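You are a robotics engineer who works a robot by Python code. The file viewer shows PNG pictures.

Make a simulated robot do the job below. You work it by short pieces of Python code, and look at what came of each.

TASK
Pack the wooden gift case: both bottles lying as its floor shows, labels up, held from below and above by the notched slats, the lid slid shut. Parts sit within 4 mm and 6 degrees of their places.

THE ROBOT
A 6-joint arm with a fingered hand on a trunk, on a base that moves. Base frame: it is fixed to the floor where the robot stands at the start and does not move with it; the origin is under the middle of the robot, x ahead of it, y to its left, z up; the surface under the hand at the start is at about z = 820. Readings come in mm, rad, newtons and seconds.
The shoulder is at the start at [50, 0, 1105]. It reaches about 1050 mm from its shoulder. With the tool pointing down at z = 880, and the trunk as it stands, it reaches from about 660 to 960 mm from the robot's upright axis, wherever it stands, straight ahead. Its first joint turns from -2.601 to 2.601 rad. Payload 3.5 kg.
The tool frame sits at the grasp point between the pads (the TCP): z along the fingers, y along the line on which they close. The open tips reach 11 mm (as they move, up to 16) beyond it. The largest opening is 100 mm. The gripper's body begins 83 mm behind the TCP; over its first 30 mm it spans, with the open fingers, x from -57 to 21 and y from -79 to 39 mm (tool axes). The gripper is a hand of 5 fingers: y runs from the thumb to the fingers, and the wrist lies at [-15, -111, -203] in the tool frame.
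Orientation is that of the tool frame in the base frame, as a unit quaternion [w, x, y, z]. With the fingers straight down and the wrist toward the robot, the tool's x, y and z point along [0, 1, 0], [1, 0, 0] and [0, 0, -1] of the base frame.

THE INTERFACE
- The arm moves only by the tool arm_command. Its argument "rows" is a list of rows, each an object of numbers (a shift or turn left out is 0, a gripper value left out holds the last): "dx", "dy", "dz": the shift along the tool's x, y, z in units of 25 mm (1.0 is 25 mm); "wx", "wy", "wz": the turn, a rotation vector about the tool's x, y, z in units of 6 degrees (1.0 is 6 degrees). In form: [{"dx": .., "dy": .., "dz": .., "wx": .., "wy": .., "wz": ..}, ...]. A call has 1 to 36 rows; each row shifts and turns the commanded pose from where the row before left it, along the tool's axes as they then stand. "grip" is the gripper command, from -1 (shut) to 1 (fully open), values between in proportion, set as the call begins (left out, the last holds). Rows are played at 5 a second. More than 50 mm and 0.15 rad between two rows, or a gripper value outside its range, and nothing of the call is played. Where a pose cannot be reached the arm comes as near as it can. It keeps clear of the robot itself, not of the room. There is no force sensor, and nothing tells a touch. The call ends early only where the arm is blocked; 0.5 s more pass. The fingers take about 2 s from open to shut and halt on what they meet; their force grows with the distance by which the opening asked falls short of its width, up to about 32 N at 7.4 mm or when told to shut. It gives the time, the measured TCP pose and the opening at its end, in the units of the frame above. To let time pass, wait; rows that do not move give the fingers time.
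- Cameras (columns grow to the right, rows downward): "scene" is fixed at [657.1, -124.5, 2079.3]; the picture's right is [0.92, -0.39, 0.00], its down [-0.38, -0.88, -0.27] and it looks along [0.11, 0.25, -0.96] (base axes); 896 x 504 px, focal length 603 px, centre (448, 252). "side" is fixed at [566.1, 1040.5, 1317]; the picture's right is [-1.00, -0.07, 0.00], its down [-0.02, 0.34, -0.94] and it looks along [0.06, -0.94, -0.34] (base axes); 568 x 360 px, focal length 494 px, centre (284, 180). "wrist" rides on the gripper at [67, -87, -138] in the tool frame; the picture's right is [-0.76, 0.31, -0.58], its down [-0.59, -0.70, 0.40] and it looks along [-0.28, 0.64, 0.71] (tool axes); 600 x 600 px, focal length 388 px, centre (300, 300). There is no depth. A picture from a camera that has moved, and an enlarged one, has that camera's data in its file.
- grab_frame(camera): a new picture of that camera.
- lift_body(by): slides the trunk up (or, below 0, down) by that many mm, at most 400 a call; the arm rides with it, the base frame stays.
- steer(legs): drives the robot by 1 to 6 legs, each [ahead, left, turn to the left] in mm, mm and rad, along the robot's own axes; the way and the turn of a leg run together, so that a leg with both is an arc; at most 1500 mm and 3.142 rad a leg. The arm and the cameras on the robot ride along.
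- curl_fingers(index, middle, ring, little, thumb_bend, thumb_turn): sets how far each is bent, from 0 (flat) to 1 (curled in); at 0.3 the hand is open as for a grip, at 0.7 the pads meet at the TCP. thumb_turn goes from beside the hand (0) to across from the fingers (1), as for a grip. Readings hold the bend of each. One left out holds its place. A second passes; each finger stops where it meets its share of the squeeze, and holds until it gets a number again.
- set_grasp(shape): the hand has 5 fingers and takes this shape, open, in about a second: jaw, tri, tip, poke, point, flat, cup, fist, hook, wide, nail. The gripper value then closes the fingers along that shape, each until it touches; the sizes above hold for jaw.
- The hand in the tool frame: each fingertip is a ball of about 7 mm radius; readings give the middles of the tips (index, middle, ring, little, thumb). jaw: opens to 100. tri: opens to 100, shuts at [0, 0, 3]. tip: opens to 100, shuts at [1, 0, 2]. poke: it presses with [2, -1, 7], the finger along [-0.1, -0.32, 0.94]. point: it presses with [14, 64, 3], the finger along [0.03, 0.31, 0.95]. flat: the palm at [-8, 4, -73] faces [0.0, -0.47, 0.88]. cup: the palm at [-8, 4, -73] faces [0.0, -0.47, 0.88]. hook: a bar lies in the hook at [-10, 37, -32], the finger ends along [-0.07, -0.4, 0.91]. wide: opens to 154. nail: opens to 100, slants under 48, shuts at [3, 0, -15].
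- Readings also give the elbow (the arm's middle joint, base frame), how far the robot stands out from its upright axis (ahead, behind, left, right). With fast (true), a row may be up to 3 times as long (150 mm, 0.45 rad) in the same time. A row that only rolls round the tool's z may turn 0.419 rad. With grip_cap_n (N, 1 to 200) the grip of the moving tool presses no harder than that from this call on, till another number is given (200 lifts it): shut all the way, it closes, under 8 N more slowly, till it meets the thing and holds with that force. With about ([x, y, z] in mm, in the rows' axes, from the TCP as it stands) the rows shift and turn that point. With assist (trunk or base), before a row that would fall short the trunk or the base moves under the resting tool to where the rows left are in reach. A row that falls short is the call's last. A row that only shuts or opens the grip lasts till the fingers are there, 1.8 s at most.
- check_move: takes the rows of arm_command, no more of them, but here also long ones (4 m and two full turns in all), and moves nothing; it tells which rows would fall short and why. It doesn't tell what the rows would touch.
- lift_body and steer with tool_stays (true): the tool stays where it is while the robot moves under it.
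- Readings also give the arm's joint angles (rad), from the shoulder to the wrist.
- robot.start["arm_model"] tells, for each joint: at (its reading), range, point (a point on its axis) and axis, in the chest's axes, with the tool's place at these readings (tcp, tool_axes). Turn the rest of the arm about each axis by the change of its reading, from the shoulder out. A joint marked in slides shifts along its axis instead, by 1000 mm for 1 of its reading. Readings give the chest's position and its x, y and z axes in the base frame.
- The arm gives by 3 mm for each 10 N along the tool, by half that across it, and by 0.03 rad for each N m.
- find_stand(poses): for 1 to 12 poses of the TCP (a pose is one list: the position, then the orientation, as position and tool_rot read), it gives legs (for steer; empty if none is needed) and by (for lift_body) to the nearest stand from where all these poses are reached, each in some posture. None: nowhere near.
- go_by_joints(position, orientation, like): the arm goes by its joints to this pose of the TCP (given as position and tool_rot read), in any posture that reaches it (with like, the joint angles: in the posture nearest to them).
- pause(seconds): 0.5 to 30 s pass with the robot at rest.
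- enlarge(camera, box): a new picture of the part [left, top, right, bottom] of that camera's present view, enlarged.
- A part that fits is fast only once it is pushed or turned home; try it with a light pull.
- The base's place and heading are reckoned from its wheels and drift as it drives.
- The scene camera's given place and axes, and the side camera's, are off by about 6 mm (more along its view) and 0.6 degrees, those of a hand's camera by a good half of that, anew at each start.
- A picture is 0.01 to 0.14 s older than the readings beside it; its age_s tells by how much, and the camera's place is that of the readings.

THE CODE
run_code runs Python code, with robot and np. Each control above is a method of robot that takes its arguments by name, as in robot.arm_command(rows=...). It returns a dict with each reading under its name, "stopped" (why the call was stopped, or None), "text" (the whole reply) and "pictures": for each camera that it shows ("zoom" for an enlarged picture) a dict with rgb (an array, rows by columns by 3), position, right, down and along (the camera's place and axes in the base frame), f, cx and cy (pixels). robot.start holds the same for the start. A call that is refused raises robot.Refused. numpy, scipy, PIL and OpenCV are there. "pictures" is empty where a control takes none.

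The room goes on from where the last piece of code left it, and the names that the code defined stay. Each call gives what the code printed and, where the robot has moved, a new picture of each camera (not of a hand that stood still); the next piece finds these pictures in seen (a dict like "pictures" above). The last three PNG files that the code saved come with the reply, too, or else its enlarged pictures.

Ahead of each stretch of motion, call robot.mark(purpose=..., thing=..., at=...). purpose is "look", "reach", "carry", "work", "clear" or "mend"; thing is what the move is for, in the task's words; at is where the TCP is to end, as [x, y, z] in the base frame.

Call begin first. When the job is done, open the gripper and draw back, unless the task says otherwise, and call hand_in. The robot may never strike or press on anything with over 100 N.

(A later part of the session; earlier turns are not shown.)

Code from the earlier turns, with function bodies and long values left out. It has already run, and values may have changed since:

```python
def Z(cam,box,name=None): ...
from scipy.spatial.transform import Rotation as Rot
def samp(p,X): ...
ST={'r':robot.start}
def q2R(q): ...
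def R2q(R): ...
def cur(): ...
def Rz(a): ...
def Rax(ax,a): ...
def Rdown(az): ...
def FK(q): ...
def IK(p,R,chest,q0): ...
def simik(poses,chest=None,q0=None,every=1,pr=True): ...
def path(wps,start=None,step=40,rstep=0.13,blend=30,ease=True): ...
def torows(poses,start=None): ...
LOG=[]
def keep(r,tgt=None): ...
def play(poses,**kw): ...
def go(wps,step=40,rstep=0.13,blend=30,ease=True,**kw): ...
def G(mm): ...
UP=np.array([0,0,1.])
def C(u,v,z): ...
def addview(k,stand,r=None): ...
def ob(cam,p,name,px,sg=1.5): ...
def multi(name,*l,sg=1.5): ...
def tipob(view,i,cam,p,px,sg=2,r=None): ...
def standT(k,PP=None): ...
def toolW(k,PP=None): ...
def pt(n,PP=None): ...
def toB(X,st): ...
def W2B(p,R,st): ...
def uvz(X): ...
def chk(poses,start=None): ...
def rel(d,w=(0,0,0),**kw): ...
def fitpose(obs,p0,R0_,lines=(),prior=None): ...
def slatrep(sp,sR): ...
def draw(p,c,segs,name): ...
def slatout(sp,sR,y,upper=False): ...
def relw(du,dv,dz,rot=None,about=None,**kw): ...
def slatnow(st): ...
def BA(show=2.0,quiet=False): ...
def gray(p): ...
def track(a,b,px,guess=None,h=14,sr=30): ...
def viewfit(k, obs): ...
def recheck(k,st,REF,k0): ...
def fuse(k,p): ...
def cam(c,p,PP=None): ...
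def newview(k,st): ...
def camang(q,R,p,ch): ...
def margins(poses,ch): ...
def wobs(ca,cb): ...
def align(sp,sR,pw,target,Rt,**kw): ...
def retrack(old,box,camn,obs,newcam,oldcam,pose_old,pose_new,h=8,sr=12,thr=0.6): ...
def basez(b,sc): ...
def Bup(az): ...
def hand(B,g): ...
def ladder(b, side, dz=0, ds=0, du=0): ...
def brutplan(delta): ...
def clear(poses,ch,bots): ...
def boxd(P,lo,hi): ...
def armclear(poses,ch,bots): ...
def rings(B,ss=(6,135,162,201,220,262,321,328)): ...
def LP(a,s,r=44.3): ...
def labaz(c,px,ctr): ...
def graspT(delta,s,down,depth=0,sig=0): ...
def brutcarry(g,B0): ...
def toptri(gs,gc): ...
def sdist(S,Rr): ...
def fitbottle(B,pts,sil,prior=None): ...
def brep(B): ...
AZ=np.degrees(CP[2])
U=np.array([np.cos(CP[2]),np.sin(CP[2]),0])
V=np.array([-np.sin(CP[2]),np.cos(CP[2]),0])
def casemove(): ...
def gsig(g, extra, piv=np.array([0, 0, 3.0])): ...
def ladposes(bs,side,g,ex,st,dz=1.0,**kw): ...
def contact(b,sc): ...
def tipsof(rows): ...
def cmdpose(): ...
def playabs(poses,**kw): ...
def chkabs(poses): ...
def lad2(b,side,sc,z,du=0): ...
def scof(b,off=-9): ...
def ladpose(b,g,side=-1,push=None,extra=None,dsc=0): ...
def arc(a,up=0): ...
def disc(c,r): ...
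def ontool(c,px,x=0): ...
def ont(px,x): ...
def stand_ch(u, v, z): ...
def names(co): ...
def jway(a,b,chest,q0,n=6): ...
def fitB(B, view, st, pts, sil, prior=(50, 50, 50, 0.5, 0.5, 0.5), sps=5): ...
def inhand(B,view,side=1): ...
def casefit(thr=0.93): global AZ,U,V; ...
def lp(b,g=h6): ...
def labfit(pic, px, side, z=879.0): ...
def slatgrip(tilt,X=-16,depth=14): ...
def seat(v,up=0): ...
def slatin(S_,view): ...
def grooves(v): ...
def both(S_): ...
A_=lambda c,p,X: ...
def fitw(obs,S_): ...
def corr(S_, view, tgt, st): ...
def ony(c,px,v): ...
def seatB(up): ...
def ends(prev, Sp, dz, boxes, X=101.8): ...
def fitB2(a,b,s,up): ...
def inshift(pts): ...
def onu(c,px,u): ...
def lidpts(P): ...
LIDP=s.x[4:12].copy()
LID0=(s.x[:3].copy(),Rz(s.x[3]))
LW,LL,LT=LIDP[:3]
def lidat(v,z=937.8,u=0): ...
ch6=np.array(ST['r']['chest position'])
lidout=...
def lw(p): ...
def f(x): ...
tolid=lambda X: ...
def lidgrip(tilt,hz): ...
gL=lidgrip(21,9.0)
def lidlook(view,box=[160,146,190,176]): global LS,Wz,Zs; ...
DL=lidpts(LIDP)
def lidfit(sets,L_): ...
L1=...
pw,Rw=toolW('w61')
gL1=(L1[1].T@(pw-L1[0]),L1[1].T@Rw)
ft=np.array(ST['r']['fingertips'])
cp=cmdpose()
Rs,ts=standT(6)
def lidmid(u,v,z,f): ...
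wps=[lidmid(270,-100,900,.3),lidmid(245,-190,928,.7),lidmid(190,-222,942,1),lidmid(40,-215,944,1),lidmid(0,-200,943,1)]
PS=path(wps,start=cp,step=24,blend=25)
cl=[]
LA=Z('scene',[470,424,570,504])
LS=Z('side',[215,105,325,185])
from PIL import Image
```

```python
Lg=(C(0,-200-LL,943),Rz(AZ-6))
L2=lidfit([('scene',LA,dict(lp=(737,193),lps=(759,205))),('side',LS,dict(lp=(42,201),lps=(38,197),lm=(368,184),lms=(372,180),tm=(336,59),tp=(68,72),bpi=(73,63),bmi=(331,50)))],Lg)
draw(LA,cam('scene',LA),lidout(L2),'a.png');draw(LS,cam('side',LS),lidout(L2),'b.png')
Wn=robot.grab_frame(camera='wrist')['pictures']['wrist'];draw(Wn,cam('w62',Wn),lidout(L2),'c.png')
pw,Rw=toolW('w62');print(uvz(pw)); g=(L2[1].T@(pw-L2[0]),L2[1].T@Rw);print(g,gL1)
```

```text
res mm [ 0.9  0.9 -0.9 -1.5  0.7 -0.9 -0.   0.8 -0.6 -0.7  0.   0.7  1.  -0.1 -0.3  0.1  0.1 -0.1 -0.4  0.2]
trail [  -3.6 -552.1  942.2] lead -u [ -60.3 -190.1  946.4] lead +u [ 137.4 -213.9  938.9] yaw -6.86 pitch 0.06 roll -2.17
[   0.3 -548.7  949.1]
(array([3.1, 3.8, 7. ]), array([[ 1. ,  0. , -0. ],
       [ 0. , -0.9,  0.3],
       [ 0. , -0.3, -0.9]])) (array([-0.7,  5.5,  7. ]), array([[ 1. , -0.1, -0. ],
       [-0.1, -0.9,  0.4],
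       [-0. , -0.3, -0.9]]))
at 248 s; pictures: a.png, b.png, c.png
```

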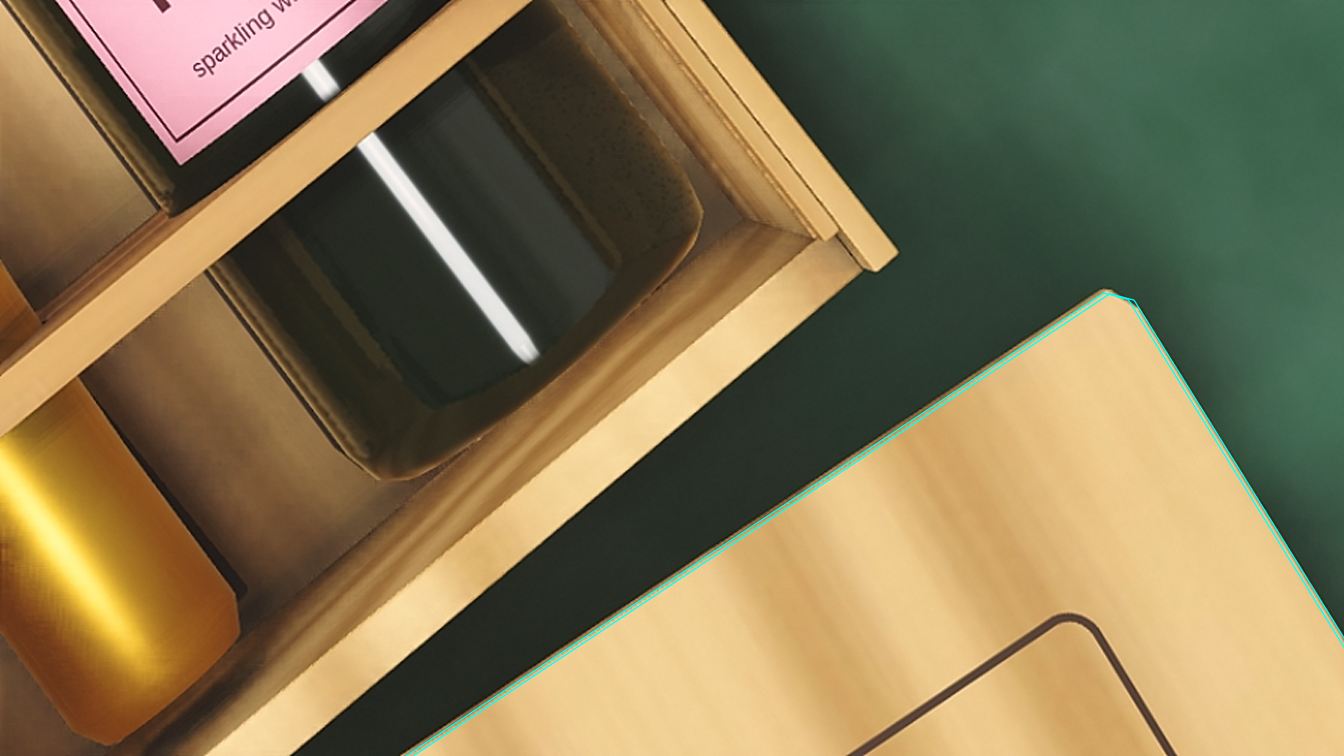

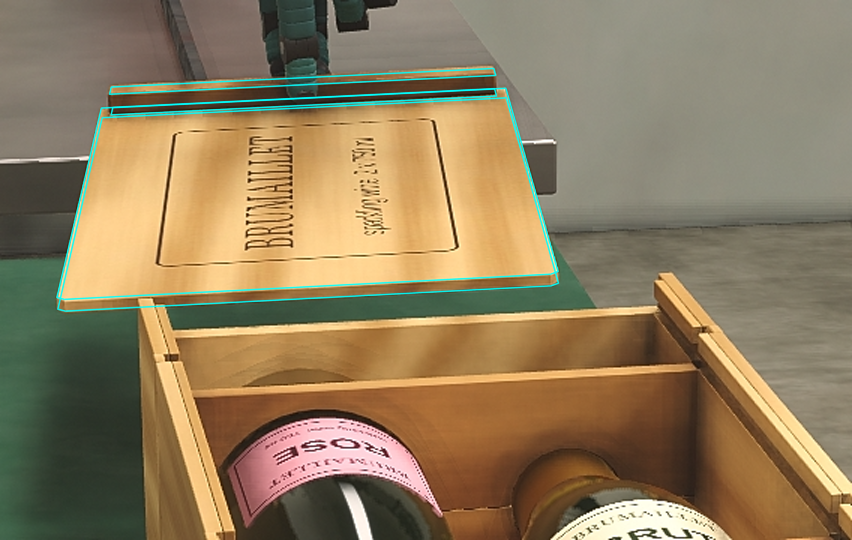

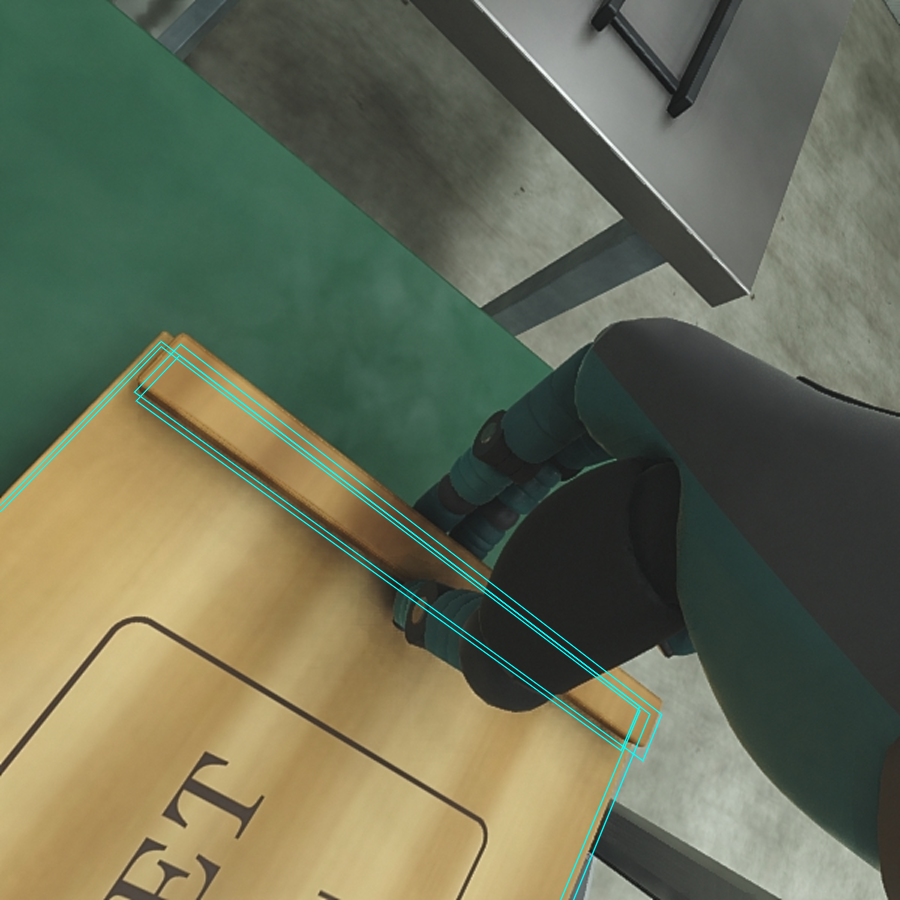

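```python
L2=lidfit([('scene',LA,dict(lp=(737,193),lps=(759,205))),('side',LS,dict(lp=(42,201),lps=(38,197),lm=(368,184),lms=(372,180),tm=(336,59),tp=(68,72),bpi=(73,63),bmi=(331,50))),('w62',Wn,dict(bpi=(92.7,256.7),bpo=(122,223),bmo=(442,469),bmi=(430,498),tp=(110,221)))],L2)
Wref=Wn
T=corr(L2,'w62',lidat(-193,941.5,0),6);cp=cmdpose()
print(T[0],cp[0],np.degrees(Rot.from_matrix(T[1]@cp[1].T).as_rotvec()))
ps=path([T],start=cp,step=10,rstep=0.015,blend=0);print(len(ps));print(chkabs(ps))
```

```text
res mm [ 1.8  3.2  0.   0.8  1.2 -0.6  0.5  1.1 -0.5 -0.6  0.1  0.8  0.  -0.2 -0.9  0.  -0.5 -0.1 -1.3  0.1  0.  -0.5  0.4  0.4 -0.2  0.5 -0.4  1.5 -0.2
  0.8]
trail [  -3.1 -554.7  941.8] lead -u [ -61.  -192.9  945.5] lead +u [ 136.8 -216.1  938. ] yaw -6.69 pitch -0.00 roll -2.16
[ 794.  -605.   949.8] [ 794.3 -614.7  950. ] [ 0.4 -2.1  6.7]
10
check: every row is in reach
fingertips at the last pose, as now bent (base frame): [[804.0, -615.0, 942.0], [789.0, -618.0, 942.0], [772.0, -612.0, 1008.0], [765.0, -620.0, 1015.0], [789.0, -592.0, 952.0]]
True
at 248 s; pictures: scene, wrist, side
```

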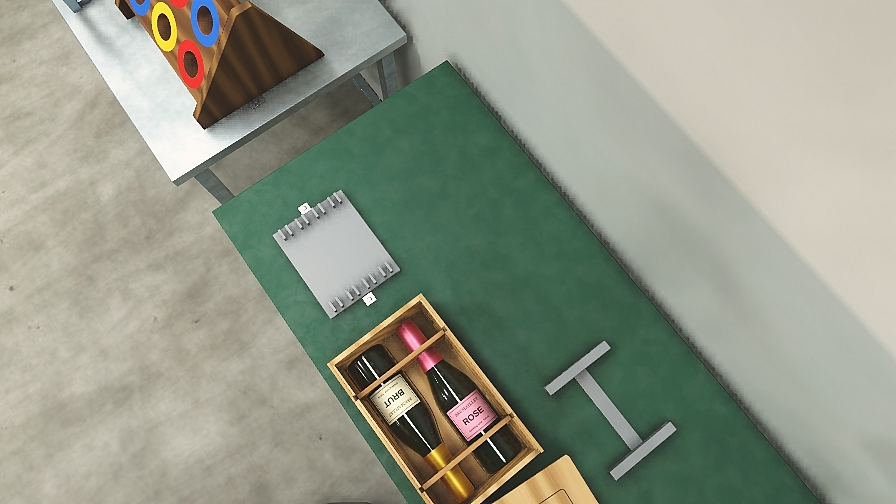

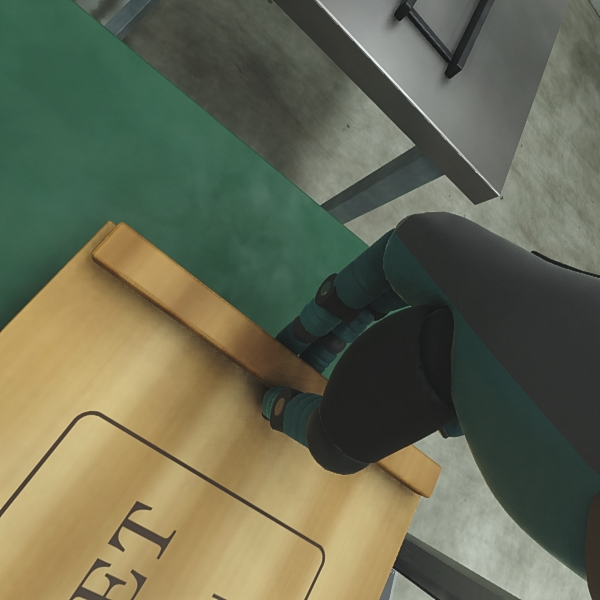

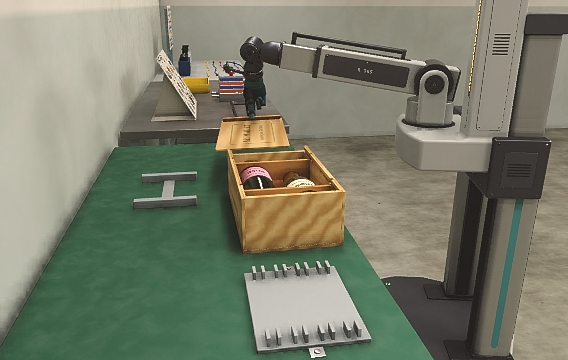

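```python
robot.mark(purpose='carry',thing='lid',at=[float(x) for x in T[0]])
r=playabs(ps)
newview('w63',6)
inshift([(114,223),(88,414),(323,550),(142,505)])
print(r['fingertips'])
LA=Z('scene',[470,424,570,504]);LS=Z('side',[215,105,325,185])
Image.fromarray(LA['rgb']).save('la.png');Image.fromarray(LS['rgb']).resize((1136,720),Image.BICUBIC).save('ls.png')
```

```text
t=250.8 pos [ 792.1 -605.6  949.4] gap 10.5 stopped None err [-1.9 -0.6 -0.4] roterr(deg) [0.08, 0.02, -0.17]
  q [0.134, 1.71, 0.0, 0.077, -0.264, -1.593, 1.133] chest [173.0, -509.1, 1100.5]
in-hand shift [([-8.7, 16.1], 0.98), ([10.8, 20.1], 0.99), ([16.3, -6.3], 0.98), ([17.8, 14.2], 0.97)]
[[9.6, 12.8, 3.8], [-6.3, 14.2, 2.6], [-22.7, -20.3, -54.2], [-32.2, -17.0, -62.3], [-2.1, -14.0, 2.5]]
at 251 s; pictures: scene, wrist, side, la.png, ls.png
```

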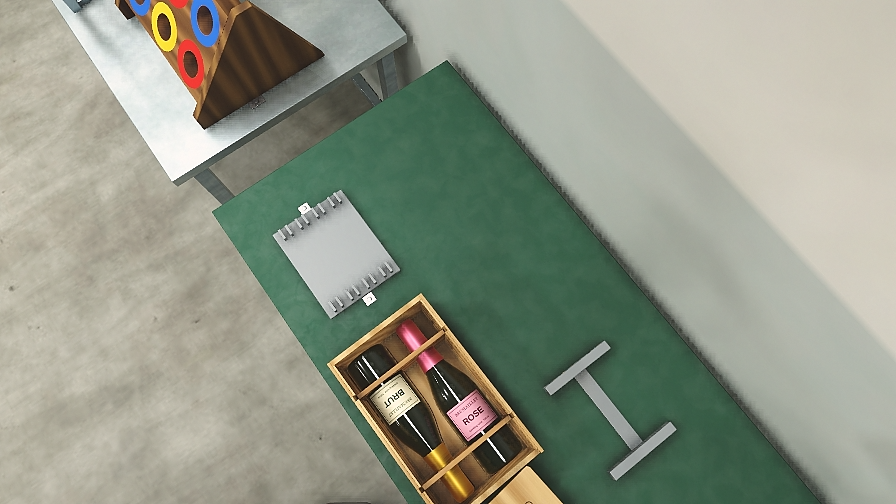

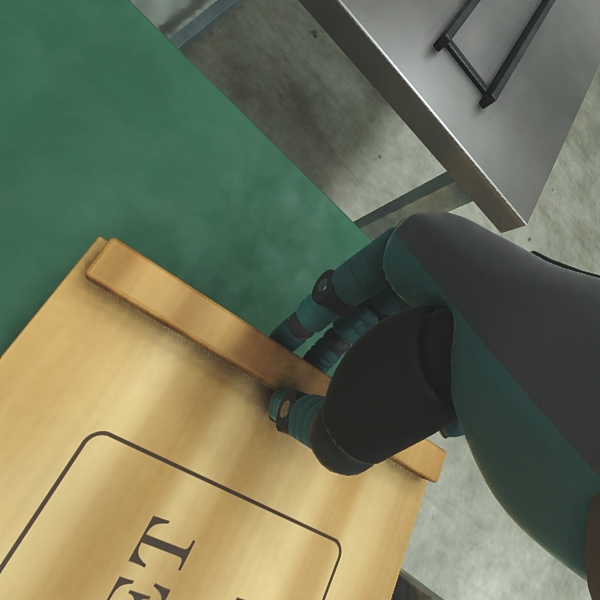

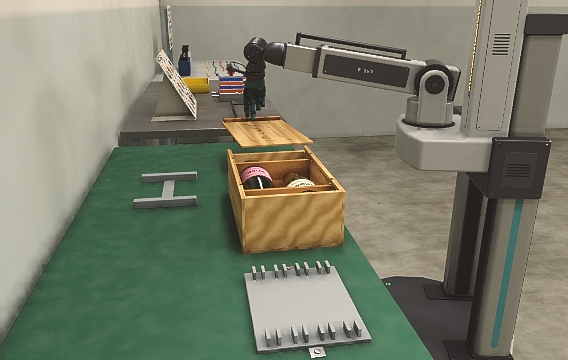

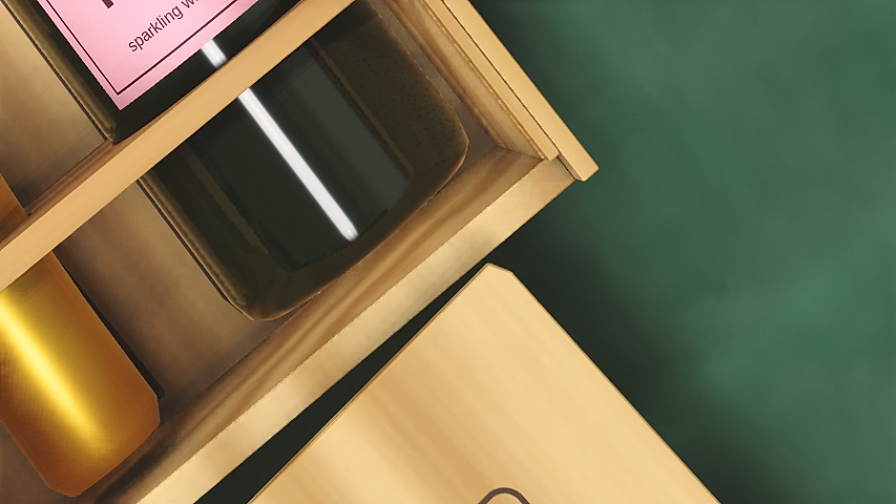

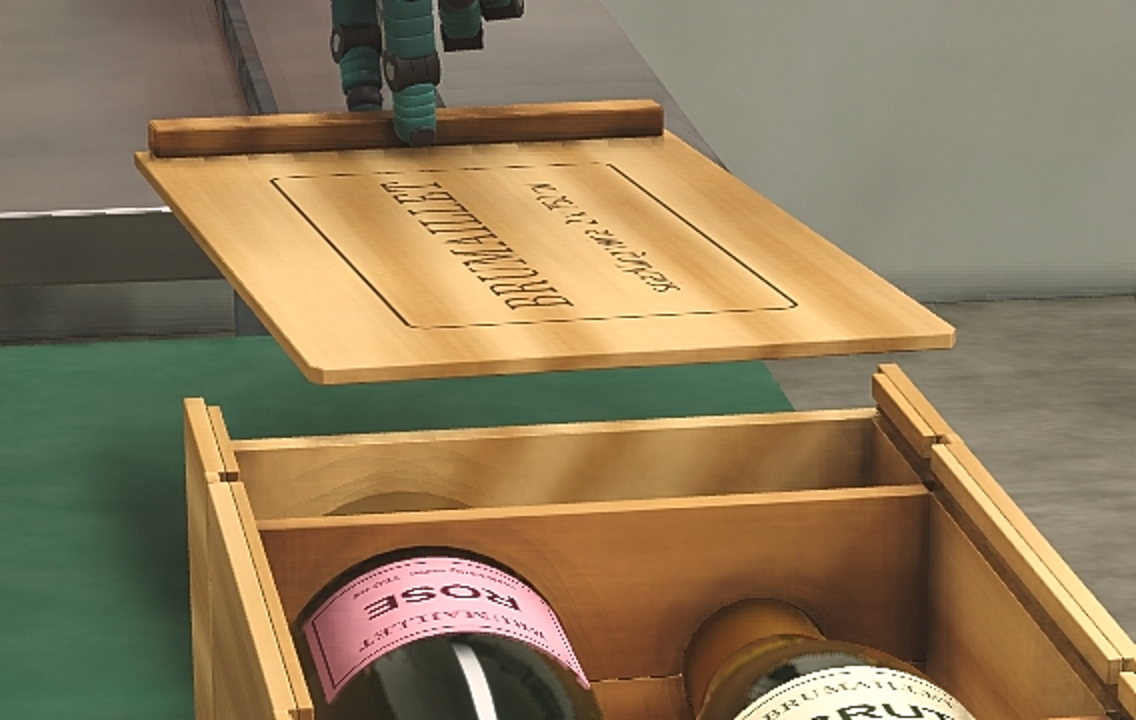

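```python
Wn=robot.grab_frame(camera='wrist')['pictures']['wrist']
h=lambda x,y:(x/2,y/2)
L3=lidfit([('scene',LA,dict(lp=(489,263),lps=(512,273))),('side',LS,dict(lp=h(323,370),lps=h(308,364),lm=h(950,334),lms=h(956,327),tm=h(670,130),tp=h(135,152),bpi=h(156,124),bmi=h(662,104)))],(C(0,-193-LL,942),Rz(AZ+5)))
draw(LA,cam('scene',LA),lidout(L3),'a.png');draw(LS,cam('side',LS),lidout(L3),'b.png');draw(Wn,cam('w63',Wn),lidout(L3),'c.png')
def inh(L,k):
    pw,Rw=toolW(k);g=(L[1].T@(pw-L[0]),L[1].T@Rw);R=g[1]
    print(k,'tcp uvz',uvz(pw),'g',g[0],'lid yaw in hand %.2f roll %.2f tilt %.2f'%(-np.degrees(np.arctan2(R[1,0],R[0,0])),np.degrees(np.arcsin(R[2,0])),np.degrees(np.arctan2(-R[1,2],-R[2,2]))));return g
inh(L2,'w62');gL3=inh(L3,'w63')
for g in (gL,gL1):
    R=g[1];print(g[0],-np.degrees(np.arctan2(R[1,0],R[0,0])),np.degrees(np.arcsin(R[2,0])),np.degrees(np.arctan2(-R[1,2],-R[2,2])))
for x in LOG[-8:]: print(x['time'],x['finger_gap'],[x['fingertips'][i] for i in (0,1,4)])
print(r['text'])
```

```text
res mm [ 0.5  1.5 -1.3 -1.3 -0.2 -0.7  0.4  0.6 -0.3 -0.7 -0.   0.6 -1.3 -1.6  0.  -1.   0.2  1.8  0.5  1.1]
trail [  -2.1 -542.6  941.9] lead -u [-130.8 -199.7  951.3] lead +u [  67.8 -183.1  953.9] yaw 4.79 pitch 1.74 roll 0.76
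w62 tcp uvz [   0.3 -548.7  949.1] g [2.4 6.4 7.5] lid yaw in hand -1.83 roll 0.05 tilt -20.10
w63 tcp uvz [   0.2 -537.9  948.4] g [2.8 4.7 6.3] lid yaw in hand 2.97 roll -0.73 tilt -18.75
[0.  6.7 6.1] -0.0 0.0 -21.0
[-0.7  5.5  7. ] 4.710580633015896 -2.1957995081216026 -20.586568333024562
237.5 31.4 [[8.4, 22.8, 3.4], [-8.2, 22.4, 4.1], [0.7, -24.0, 2.3]]
238.0 31.4 [[8.4, 22.8, 3.4], [-8.2, 22.4, 4.1], [0.7, -24.0, 2.3]]
239.1 19.0 [[8.5, 16.1, 4.7], [-8.1, 18.2, 4.3], [0.2, -18.9, 3.0]]
240.6 12.3 [[6.2, 14.9, 3.0], [-9.3, 13.0, 3.0], [-0.1, -13.6, 3.1]]
241.9 11.5 [[6.3, 12.7, 2.9], [-4.7, 12.9, 3.3], [0.0, -14.9, 2.4]]
243.4 10.9 [[11.3, 11.9, 2.9], [-6.6, 13.6, 3.1], [-1.0, -15.5, 2.8]]
248.3 10.1 [[7.0, 13.8, 2.6], [-8.0, 13.6, 2.7], [-1.5, -13.9, 2.8]]
250.8 10.5 [[9.6, 12.8, 3.8], [-6.3, 14.2, 2.6], [-2.1, -14.0, 2.5]]
time: 250.8
position: [792.1, -605.6, 949.4]
tool_rot: [-0.176, 0.974, 0.141, -0.026]
finger_gap: 10.5
shape: tri
bend: [0.66, 0.64, 1.0, 1.0, 0.65, 1.0]
fingertips: [[9.6, 12.8, 3.8], [-6.3, 14.2, 2.6], [-22.7, -20.3, -54.2], [-32.2, -17.0, -62.3], [-2.1, -14.0, 2.5]]
joint angles: [0.134, 1.71, 0.0, 0.077, -0.264, -1.593, 1.133]
elbow: [672.9, -565.5, 1165.6]
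joints allow a turn about the tool's z of: [0.698, -2.094]
trunk travel left (down, up): [-596.0, 114.0]
robot x, y, heading: [171.4, -507.3, 0.006]
stands out: [691.0, 335.0, 310.0, 312.0]
chest position: [173.0, -509.1, 1100.5]
chest axes: [[1.0, 0.008, 0.0005], [-0.008, 1.0, -0.0005], [-0.0005, 0.0005, 1.0]]
at 251 s; pictures: a.png, b.png, c.png
```

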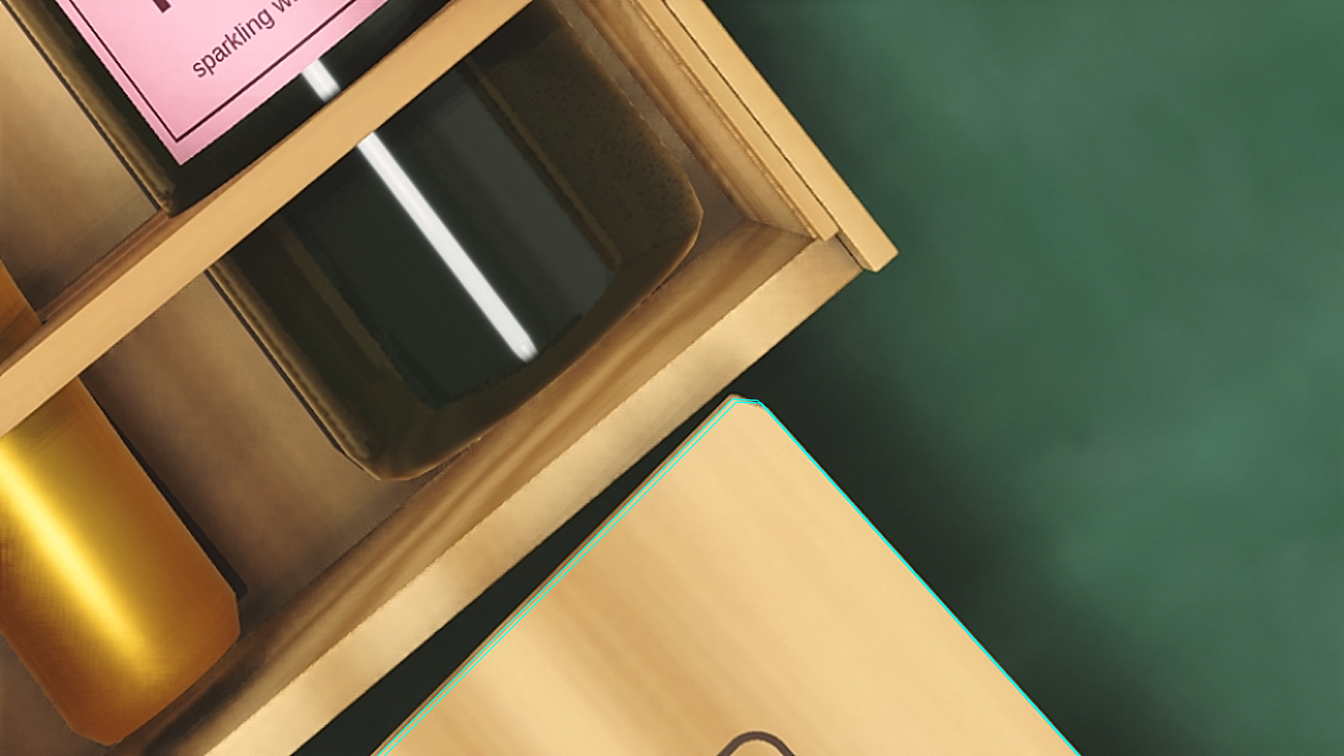

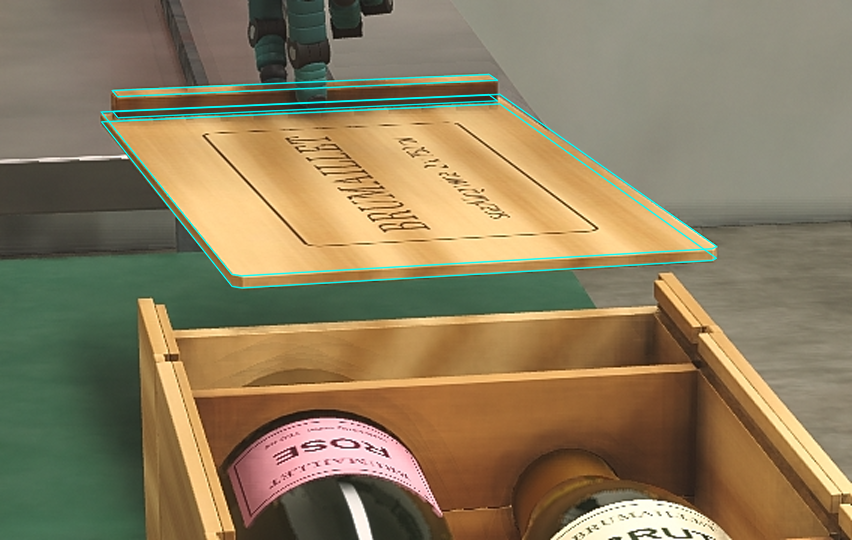

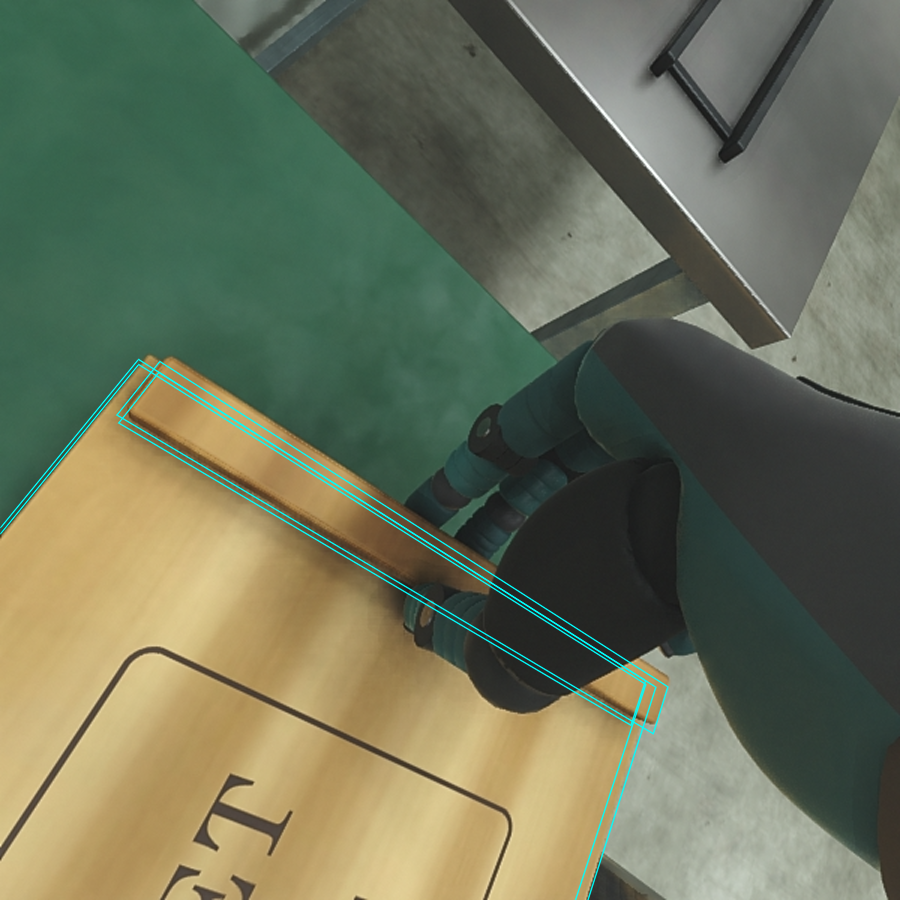

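```python
Wref=robot.grab_frame(camera='wrist')['pictures']['wrist']
PT=[(108,240),(99,434),(339,545),(160,520)]
r=robot.pause(seconds=0.5);keep(r);print([r['fingertips'][i] for i in (0,1,4)])
inshift(PT)
LA2=Z('scene',[470,424,570,504]);print(track(LA,LA2,(495,266),h=14,sr=80))
```

```text
t=251.3 pos [ 792.1 -605.6  949.3] gap 10.5 stopped None
  q [0.134, 1.71, 0.0, 0.077, -0.264, -1.595, 1.134] chest [173.0, -509.1, 1100.5]
[[9.9, 14.8, 4.3], [-9.8, 14.0, 2.8], [0.9, -14.0, 2.5]]
in-hand shift [([19.6, -18.5], 0.96), ([-25.0, -20.0], 0.3), ([-20.1, 15.0], 0.98), ([-23.8, -24.2], 0.93)]
(array([497.8, 332.8]), 0.6412671208381653)
at 251 s; pictures: scene, wrist, side, 1123_zoom.png
```

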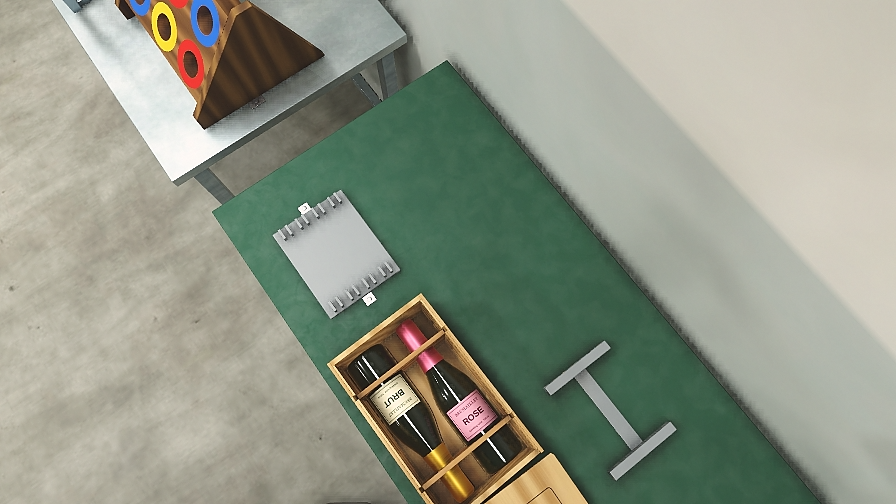

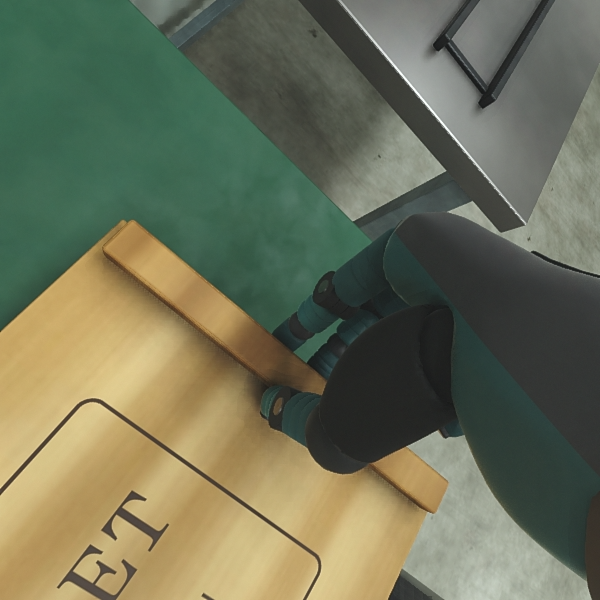

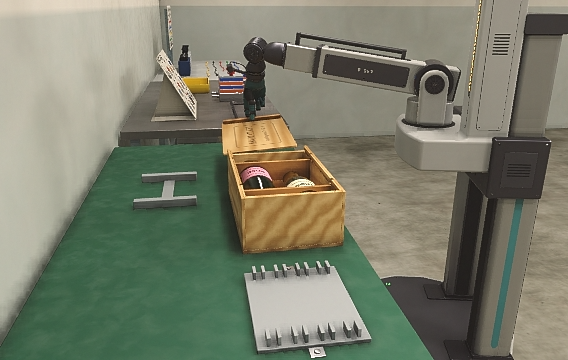

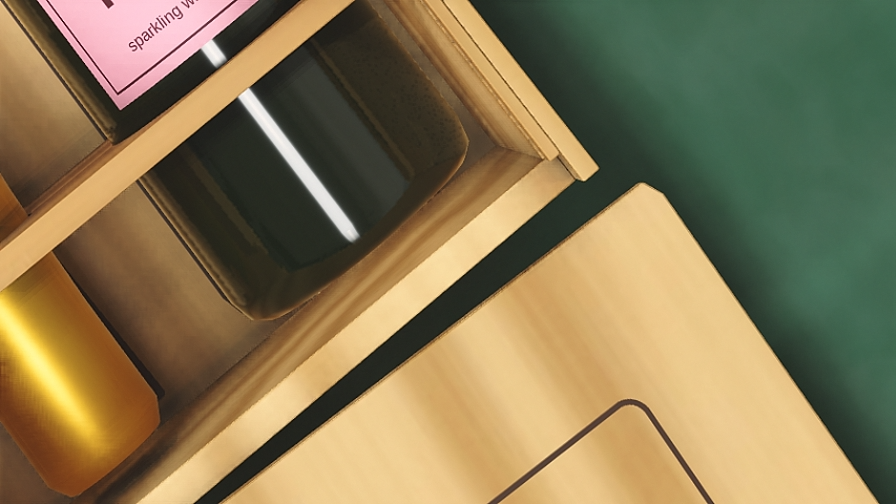

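```python
LS2=Z('side',[215,105,325,185]);Image.fromarray(LS2['rgb']).resize((1136,720),Image.BICUBIC).save('ls.png')
```

```text
at 251 s; pictures: ls.png
```

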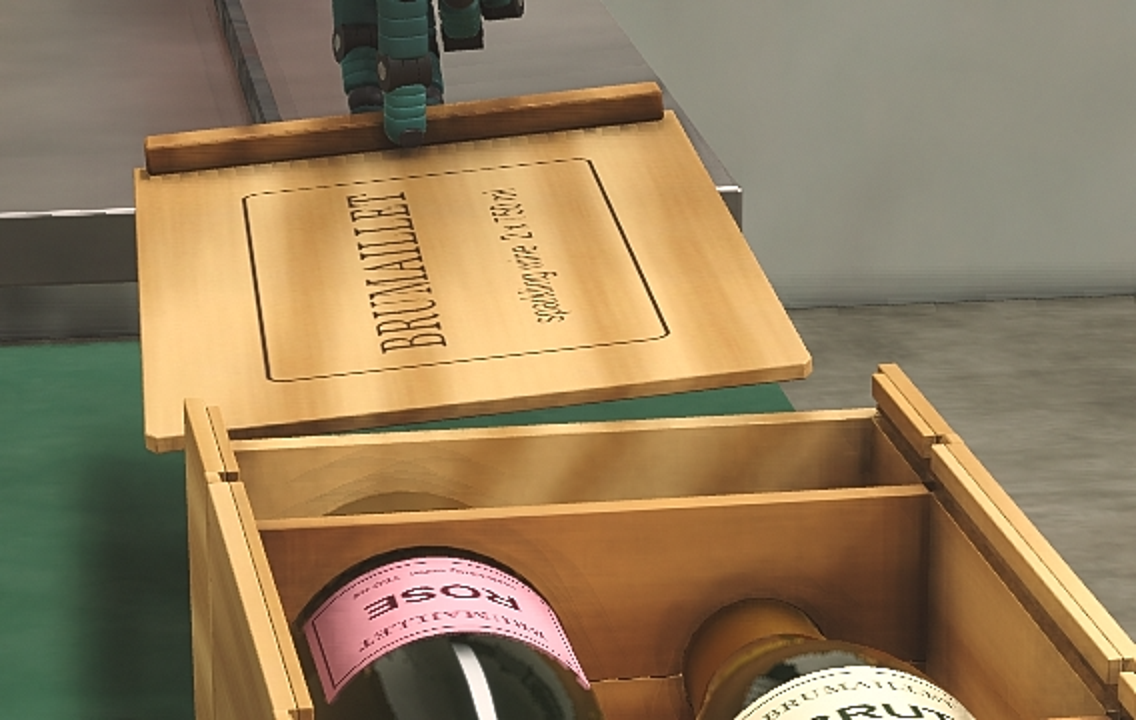

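```python
newview('w64',6)
L4=lidfit([('scene',LA2,dict(lp=(641,182),lps=(665,192))),('side',LS2,dict(lp=h(158,439),lps=h(146,433),lm=h(803,365),lms=h(812,358),tm=h(674,110),tp=h(135,169),bpi=h(149,146),bmi=h(661,90)))],(C(0,-193-LL,942),Rz(AZ-3)))
gL4=inh(L4,'w64')
```

```text
res mm [ 0.2  1.9 -2.2 -0.2 -0.3 -0.7 -0.1  0.5 -0.  -0.5  0.   0.4  0.  -0.5 -0.  -0.8 -0.6  0.7  0.4  1. ]
trail [  -2.5 -542.2  941.9] lead -u [ -80.8 -184.3  947.7] lead +u [ 117.4 -196.1  931. ] yaw -3.37 pitch -0.41 roll -4.80
w64 tcp uvz [   0.2 -538.   948.4] g [1.9 4.4 6.7] lid yaw in hand -5.20 roll 4.66 tilt -20.85
at 251 s; pictures: none, as the robot has not moved
```

```python
g62=inh(L2,'w62')
gM=(np.array([2.4,4.6,6.6]),Rot.from_matrix([gL1[1],g62[1],gL3[1],gL4[1]]).mean().as_matrix())
def lidc(uc,vc,phi,ztr,pitch=0,roll=0):
    # lid with its +u leading corner over (uc,vc), yaw phi, trailing top at ztr
    R=Rz(AZ+phi)@Rot.from_euler('x',pitch,degrees=True).as_matrix()@Rot.from_euler('y',-roll,degrees=True).as_matrix()
    p=C(uc,vc,0)-R@np.array(DL['lp'],float);p[2]=ztr;return p,R
HB=lambda L:W2B(*hand(L,gM),6)
cp=cmdpose();print('cmd',cp[0])
Lw1=lidc(62,-184,8,952,1.8);Lw2=lidc(55,-163,12,952,1.8);Lw3=lidc(55,-163,12,935,-1.3)
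for L in (Lw1,Lw2,Lw3):
    print([uvz(L[0]+L[1]@np.array(DL[k],float)) for k in('lp','lm')],uvz(L[0]),HB(L)[0])
ps=path([HB(Lw1),HB(Lw2),HB(Lw3)],start=cp,step=7,rstep=0.026,blend=5);print(len(ps))
for p,R in ps:
    pw=Rs@p+ts;Rw=Rs@R;RL=Rw@gM[1].T;pL=pw-RL@gM[0]
    print(uvz(pL),uvz(pL+RL@np.array(DL['lp'],float)),uvz(pL+RL@np.array(DL['lm'],float)))
print(chkabs(ps))
```

```text
w62 tcp uvz [   0.3 -548.7  949.1] g [2.4 6.4 7.5] lid yaw in hand -1.83 roll 0.05 tilt -20.10
cmd [ 793.8 -605.   950. ]
[array([  62. , -184. ,  963.1]), array([-135.4, -211.7,  963.1])] [  12.4 -546.9  952. ] [ 807.1 -606.4  958.7]
[array([  55. , -163. ,  963.1]), array([-140. , -204.4,  963.1])] [  30.8 -528.4  952. ] [ 819.9 -583.8  958.7]
[array([  55., -163.,  927.]), array([-140. , -204.4,  927. ])] [  30.8 -528.5  935. ] [ 819.8 -583.6  941.5]
12
[   0.8 -542.7  944.4] [  83.  -185.6  947.1] [-116.1 -195.5  948.7]
[   4.  -543.8  946.5] [  77.4 -184.9  951.4] [-121.4 -199.6  952.6]
[   7.1 -545.   948.5] [  71.7 -184.4  955.7] [-126.7 -203.9  956.5]
[  10.2 -546.1  950.6] [  66.  -184.1  960.1] [-131.8 -208.5  960.4]
[  14.  -544.9  951.8] [  61.7 -181.8  962.8] [-135.5 -210.6  962.8]
[  18.8 -540.4  952. ] [  59.6 -176.5  963.1] [-137.1 -209.   963.1]
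[  23.7 -535.5  952. ] [  57.7 -170.9  963.1] [-138.3 -207.1  963.1]
[  28.4 -530.8  951.8] [  55.9 -165.6  962.6] [-139.4 -205.3  962.6]
[  30.7 -528.5  948.3] [  55.  -163.   955.2] [-140.  -204.4  955.2]
[  30.8 -528.5  941.9] [  55.  -162.9  941.6] [-140.  -204.3  941.6]
[  30.8 -528.5  937.3] [  55.  -162.9  931.9] [-140.  -204.4  931.9]
[  30.8 -528.5  935. ] [  55. -163.  927.] [-140.  -204.4  927. ]
check: every row is in reach
fingertips at the last pose, as now bent (base frame): [[835.0, -591.0, 933.0], [816.0, -598.0, 934.0], [798.0, -593.0, 1000.0], [793.0, -602.0, 1006.0], [814.0, -570.0, 943.0]]
True
at 251 s; pictures: scene, wrist, side
```

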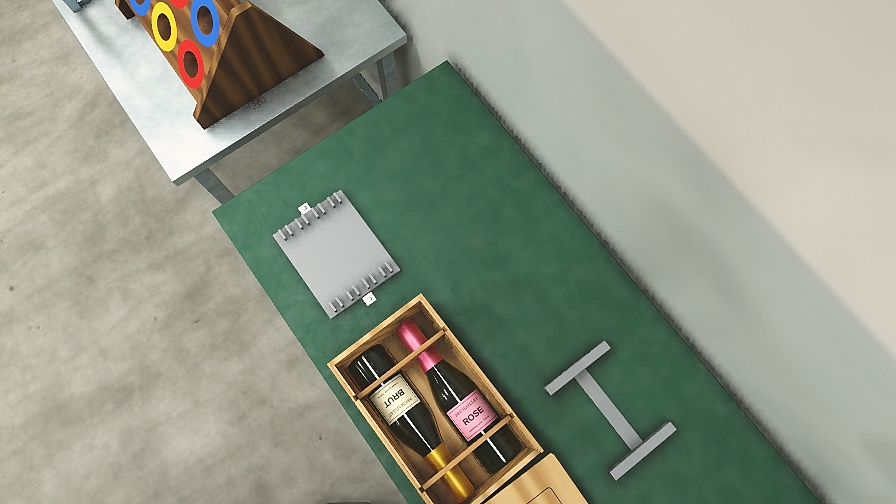

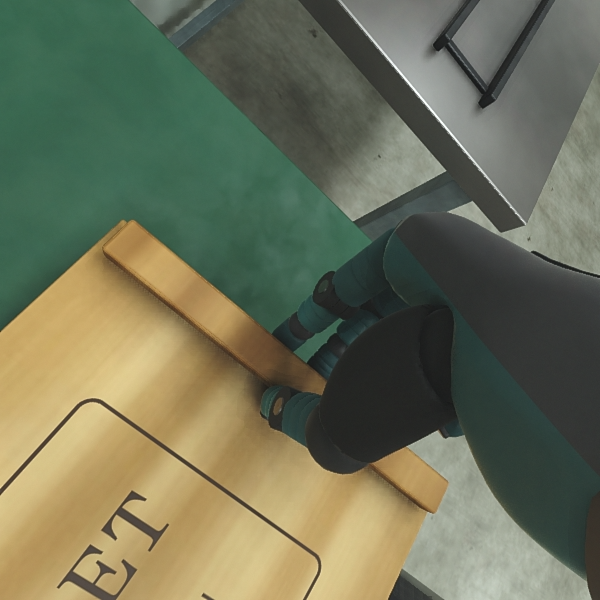

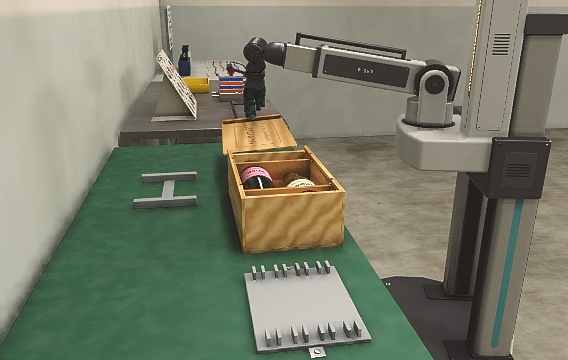

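```python
robot.mark(purpose='carry',thing='lid',at=[float(x) for x in ps[-1][0]])
r=playabs(ps)
newview('w65',6)
print([r['fingertips'][i] for i in (0,1,4)])
def lshots():
    global LA,LS
    LA=Z('scene',[470,424,570,504]);LS=Z('side',[215,105,325,185])
    Image.fromarray(LA['rgb']).save('la.png');Image.fromarray(LS['rgb']).resize((1136,720),Image.BICUBIC).save('ls.png')
lshots()
```

```text
t=254.2 pos [ 820.4 -582.8  941.4] gap 11.5 stopped None err [ 0.6  0.8 -0.1] roterr(deg) [0.21, -0.05, 0.09]
  q [0.091, 1.691, 0.0, 0.091, -0.264, -1.517, 1.014] chest [173.0, -509.1, 1100.5]
[[6.8, 15.5, 3.5], [-14.9, 11.4, 2.7], [-0.9, -13.9, 3.0]]
at 254 s; pictures: scene, wrist, side, la.png, ls.png
```

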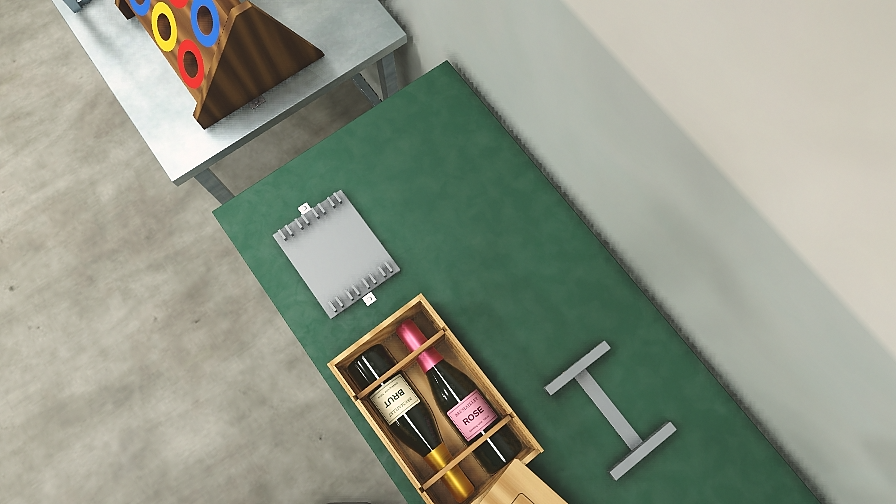

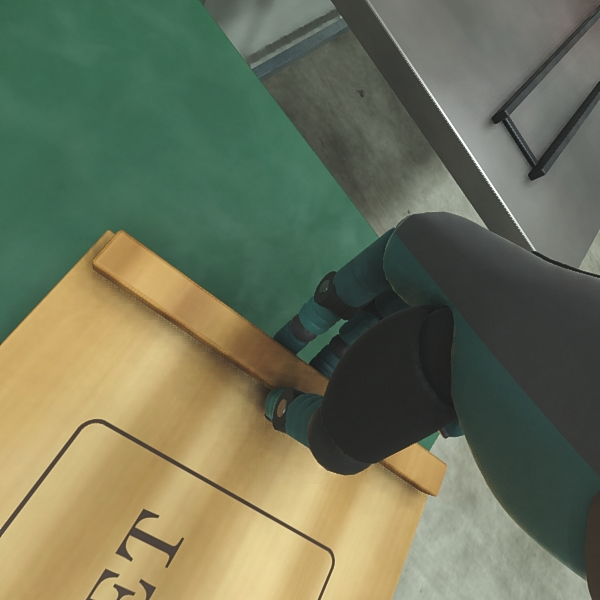

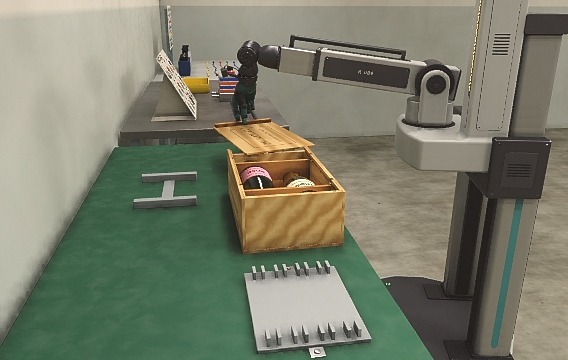

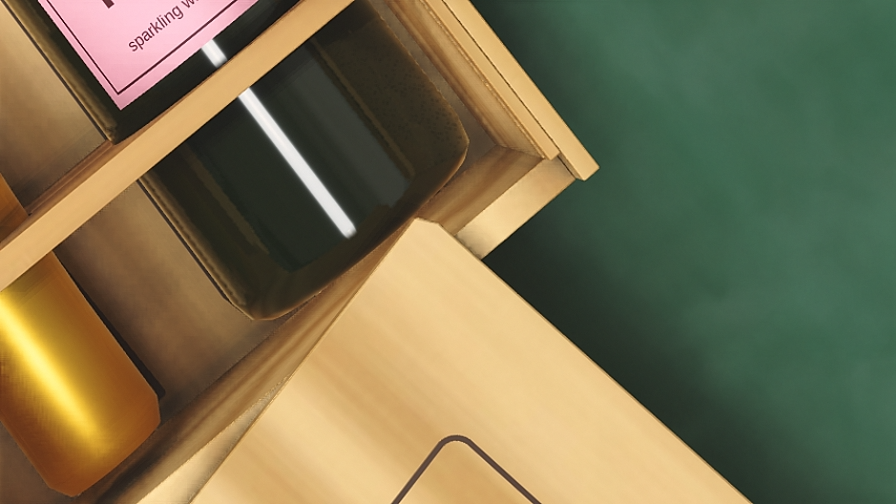

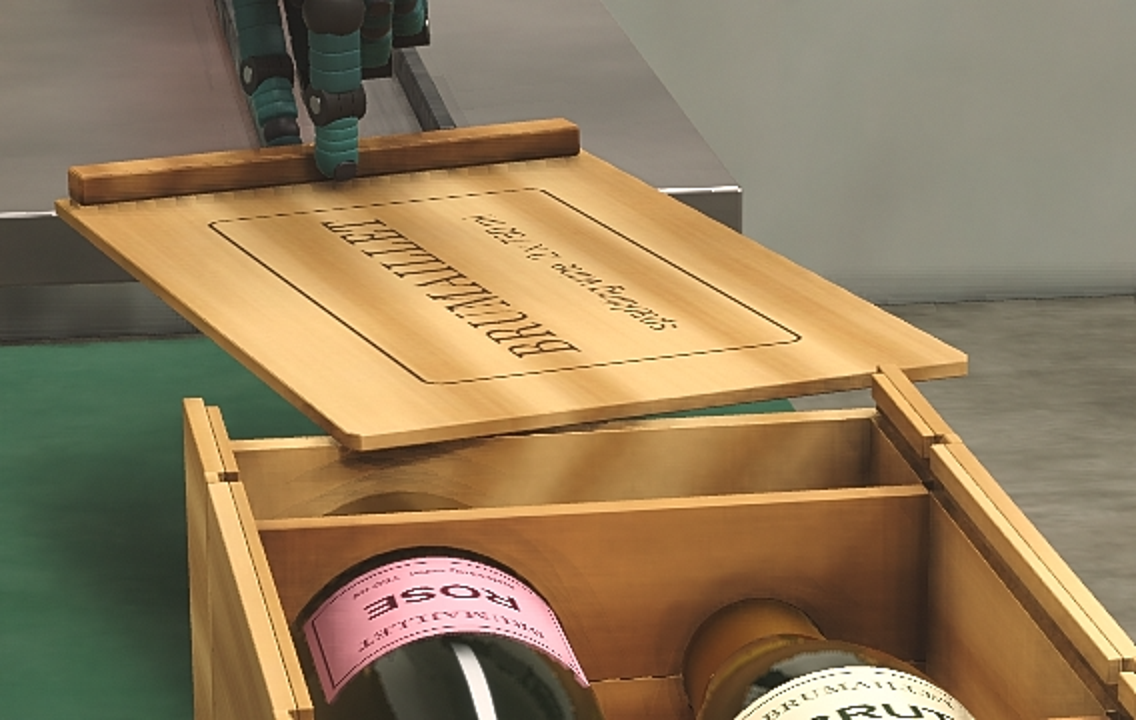

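```python
L5=lidfit([('scene',LA,dict(lp=(416,218),lps=(440,224))),('side',LS,dict(lp=h(359,436),lps=h(343,430),lm=h(963,362),lms=h(968,355),tm=h(586,152),tp=h(55,202),bpi=h(78,173),bmi=h(578,124)))],lidc(55,-163,12,935,0.5))
g5=inh(L5,'w65')
print(LS['rgb'].shape)
z=Z('wrist',[200,250,400,450]);z2=Z('side',[225,100,265,130])
```

```text
res mm [ 0.1  1.6 -2.1 -0.6 -0.3 -0.9  0.2  0.5 -0.3 -0.6 -0.3  0.5 -2.9 -2.1 -0.  -1.4  0.7  1.6  0.4  1.8]
trail [  31.2 -528.   933.2] lead -u [-135.8 -202.   941.2] lead +u [  59.6 -162.8  938.9] yaw 11.33 pitch 1.11 roll -0.66
w65 tcp uvz [  32.8 -522.6  941. ] g [2.6 5.1 7.7] lid yaw in hand -0.61 roll 1.22 tilt -17.85
(360, 568, 3)
at 254 s; pictures: 1143_zoom.png, 1144_zoom.png
```

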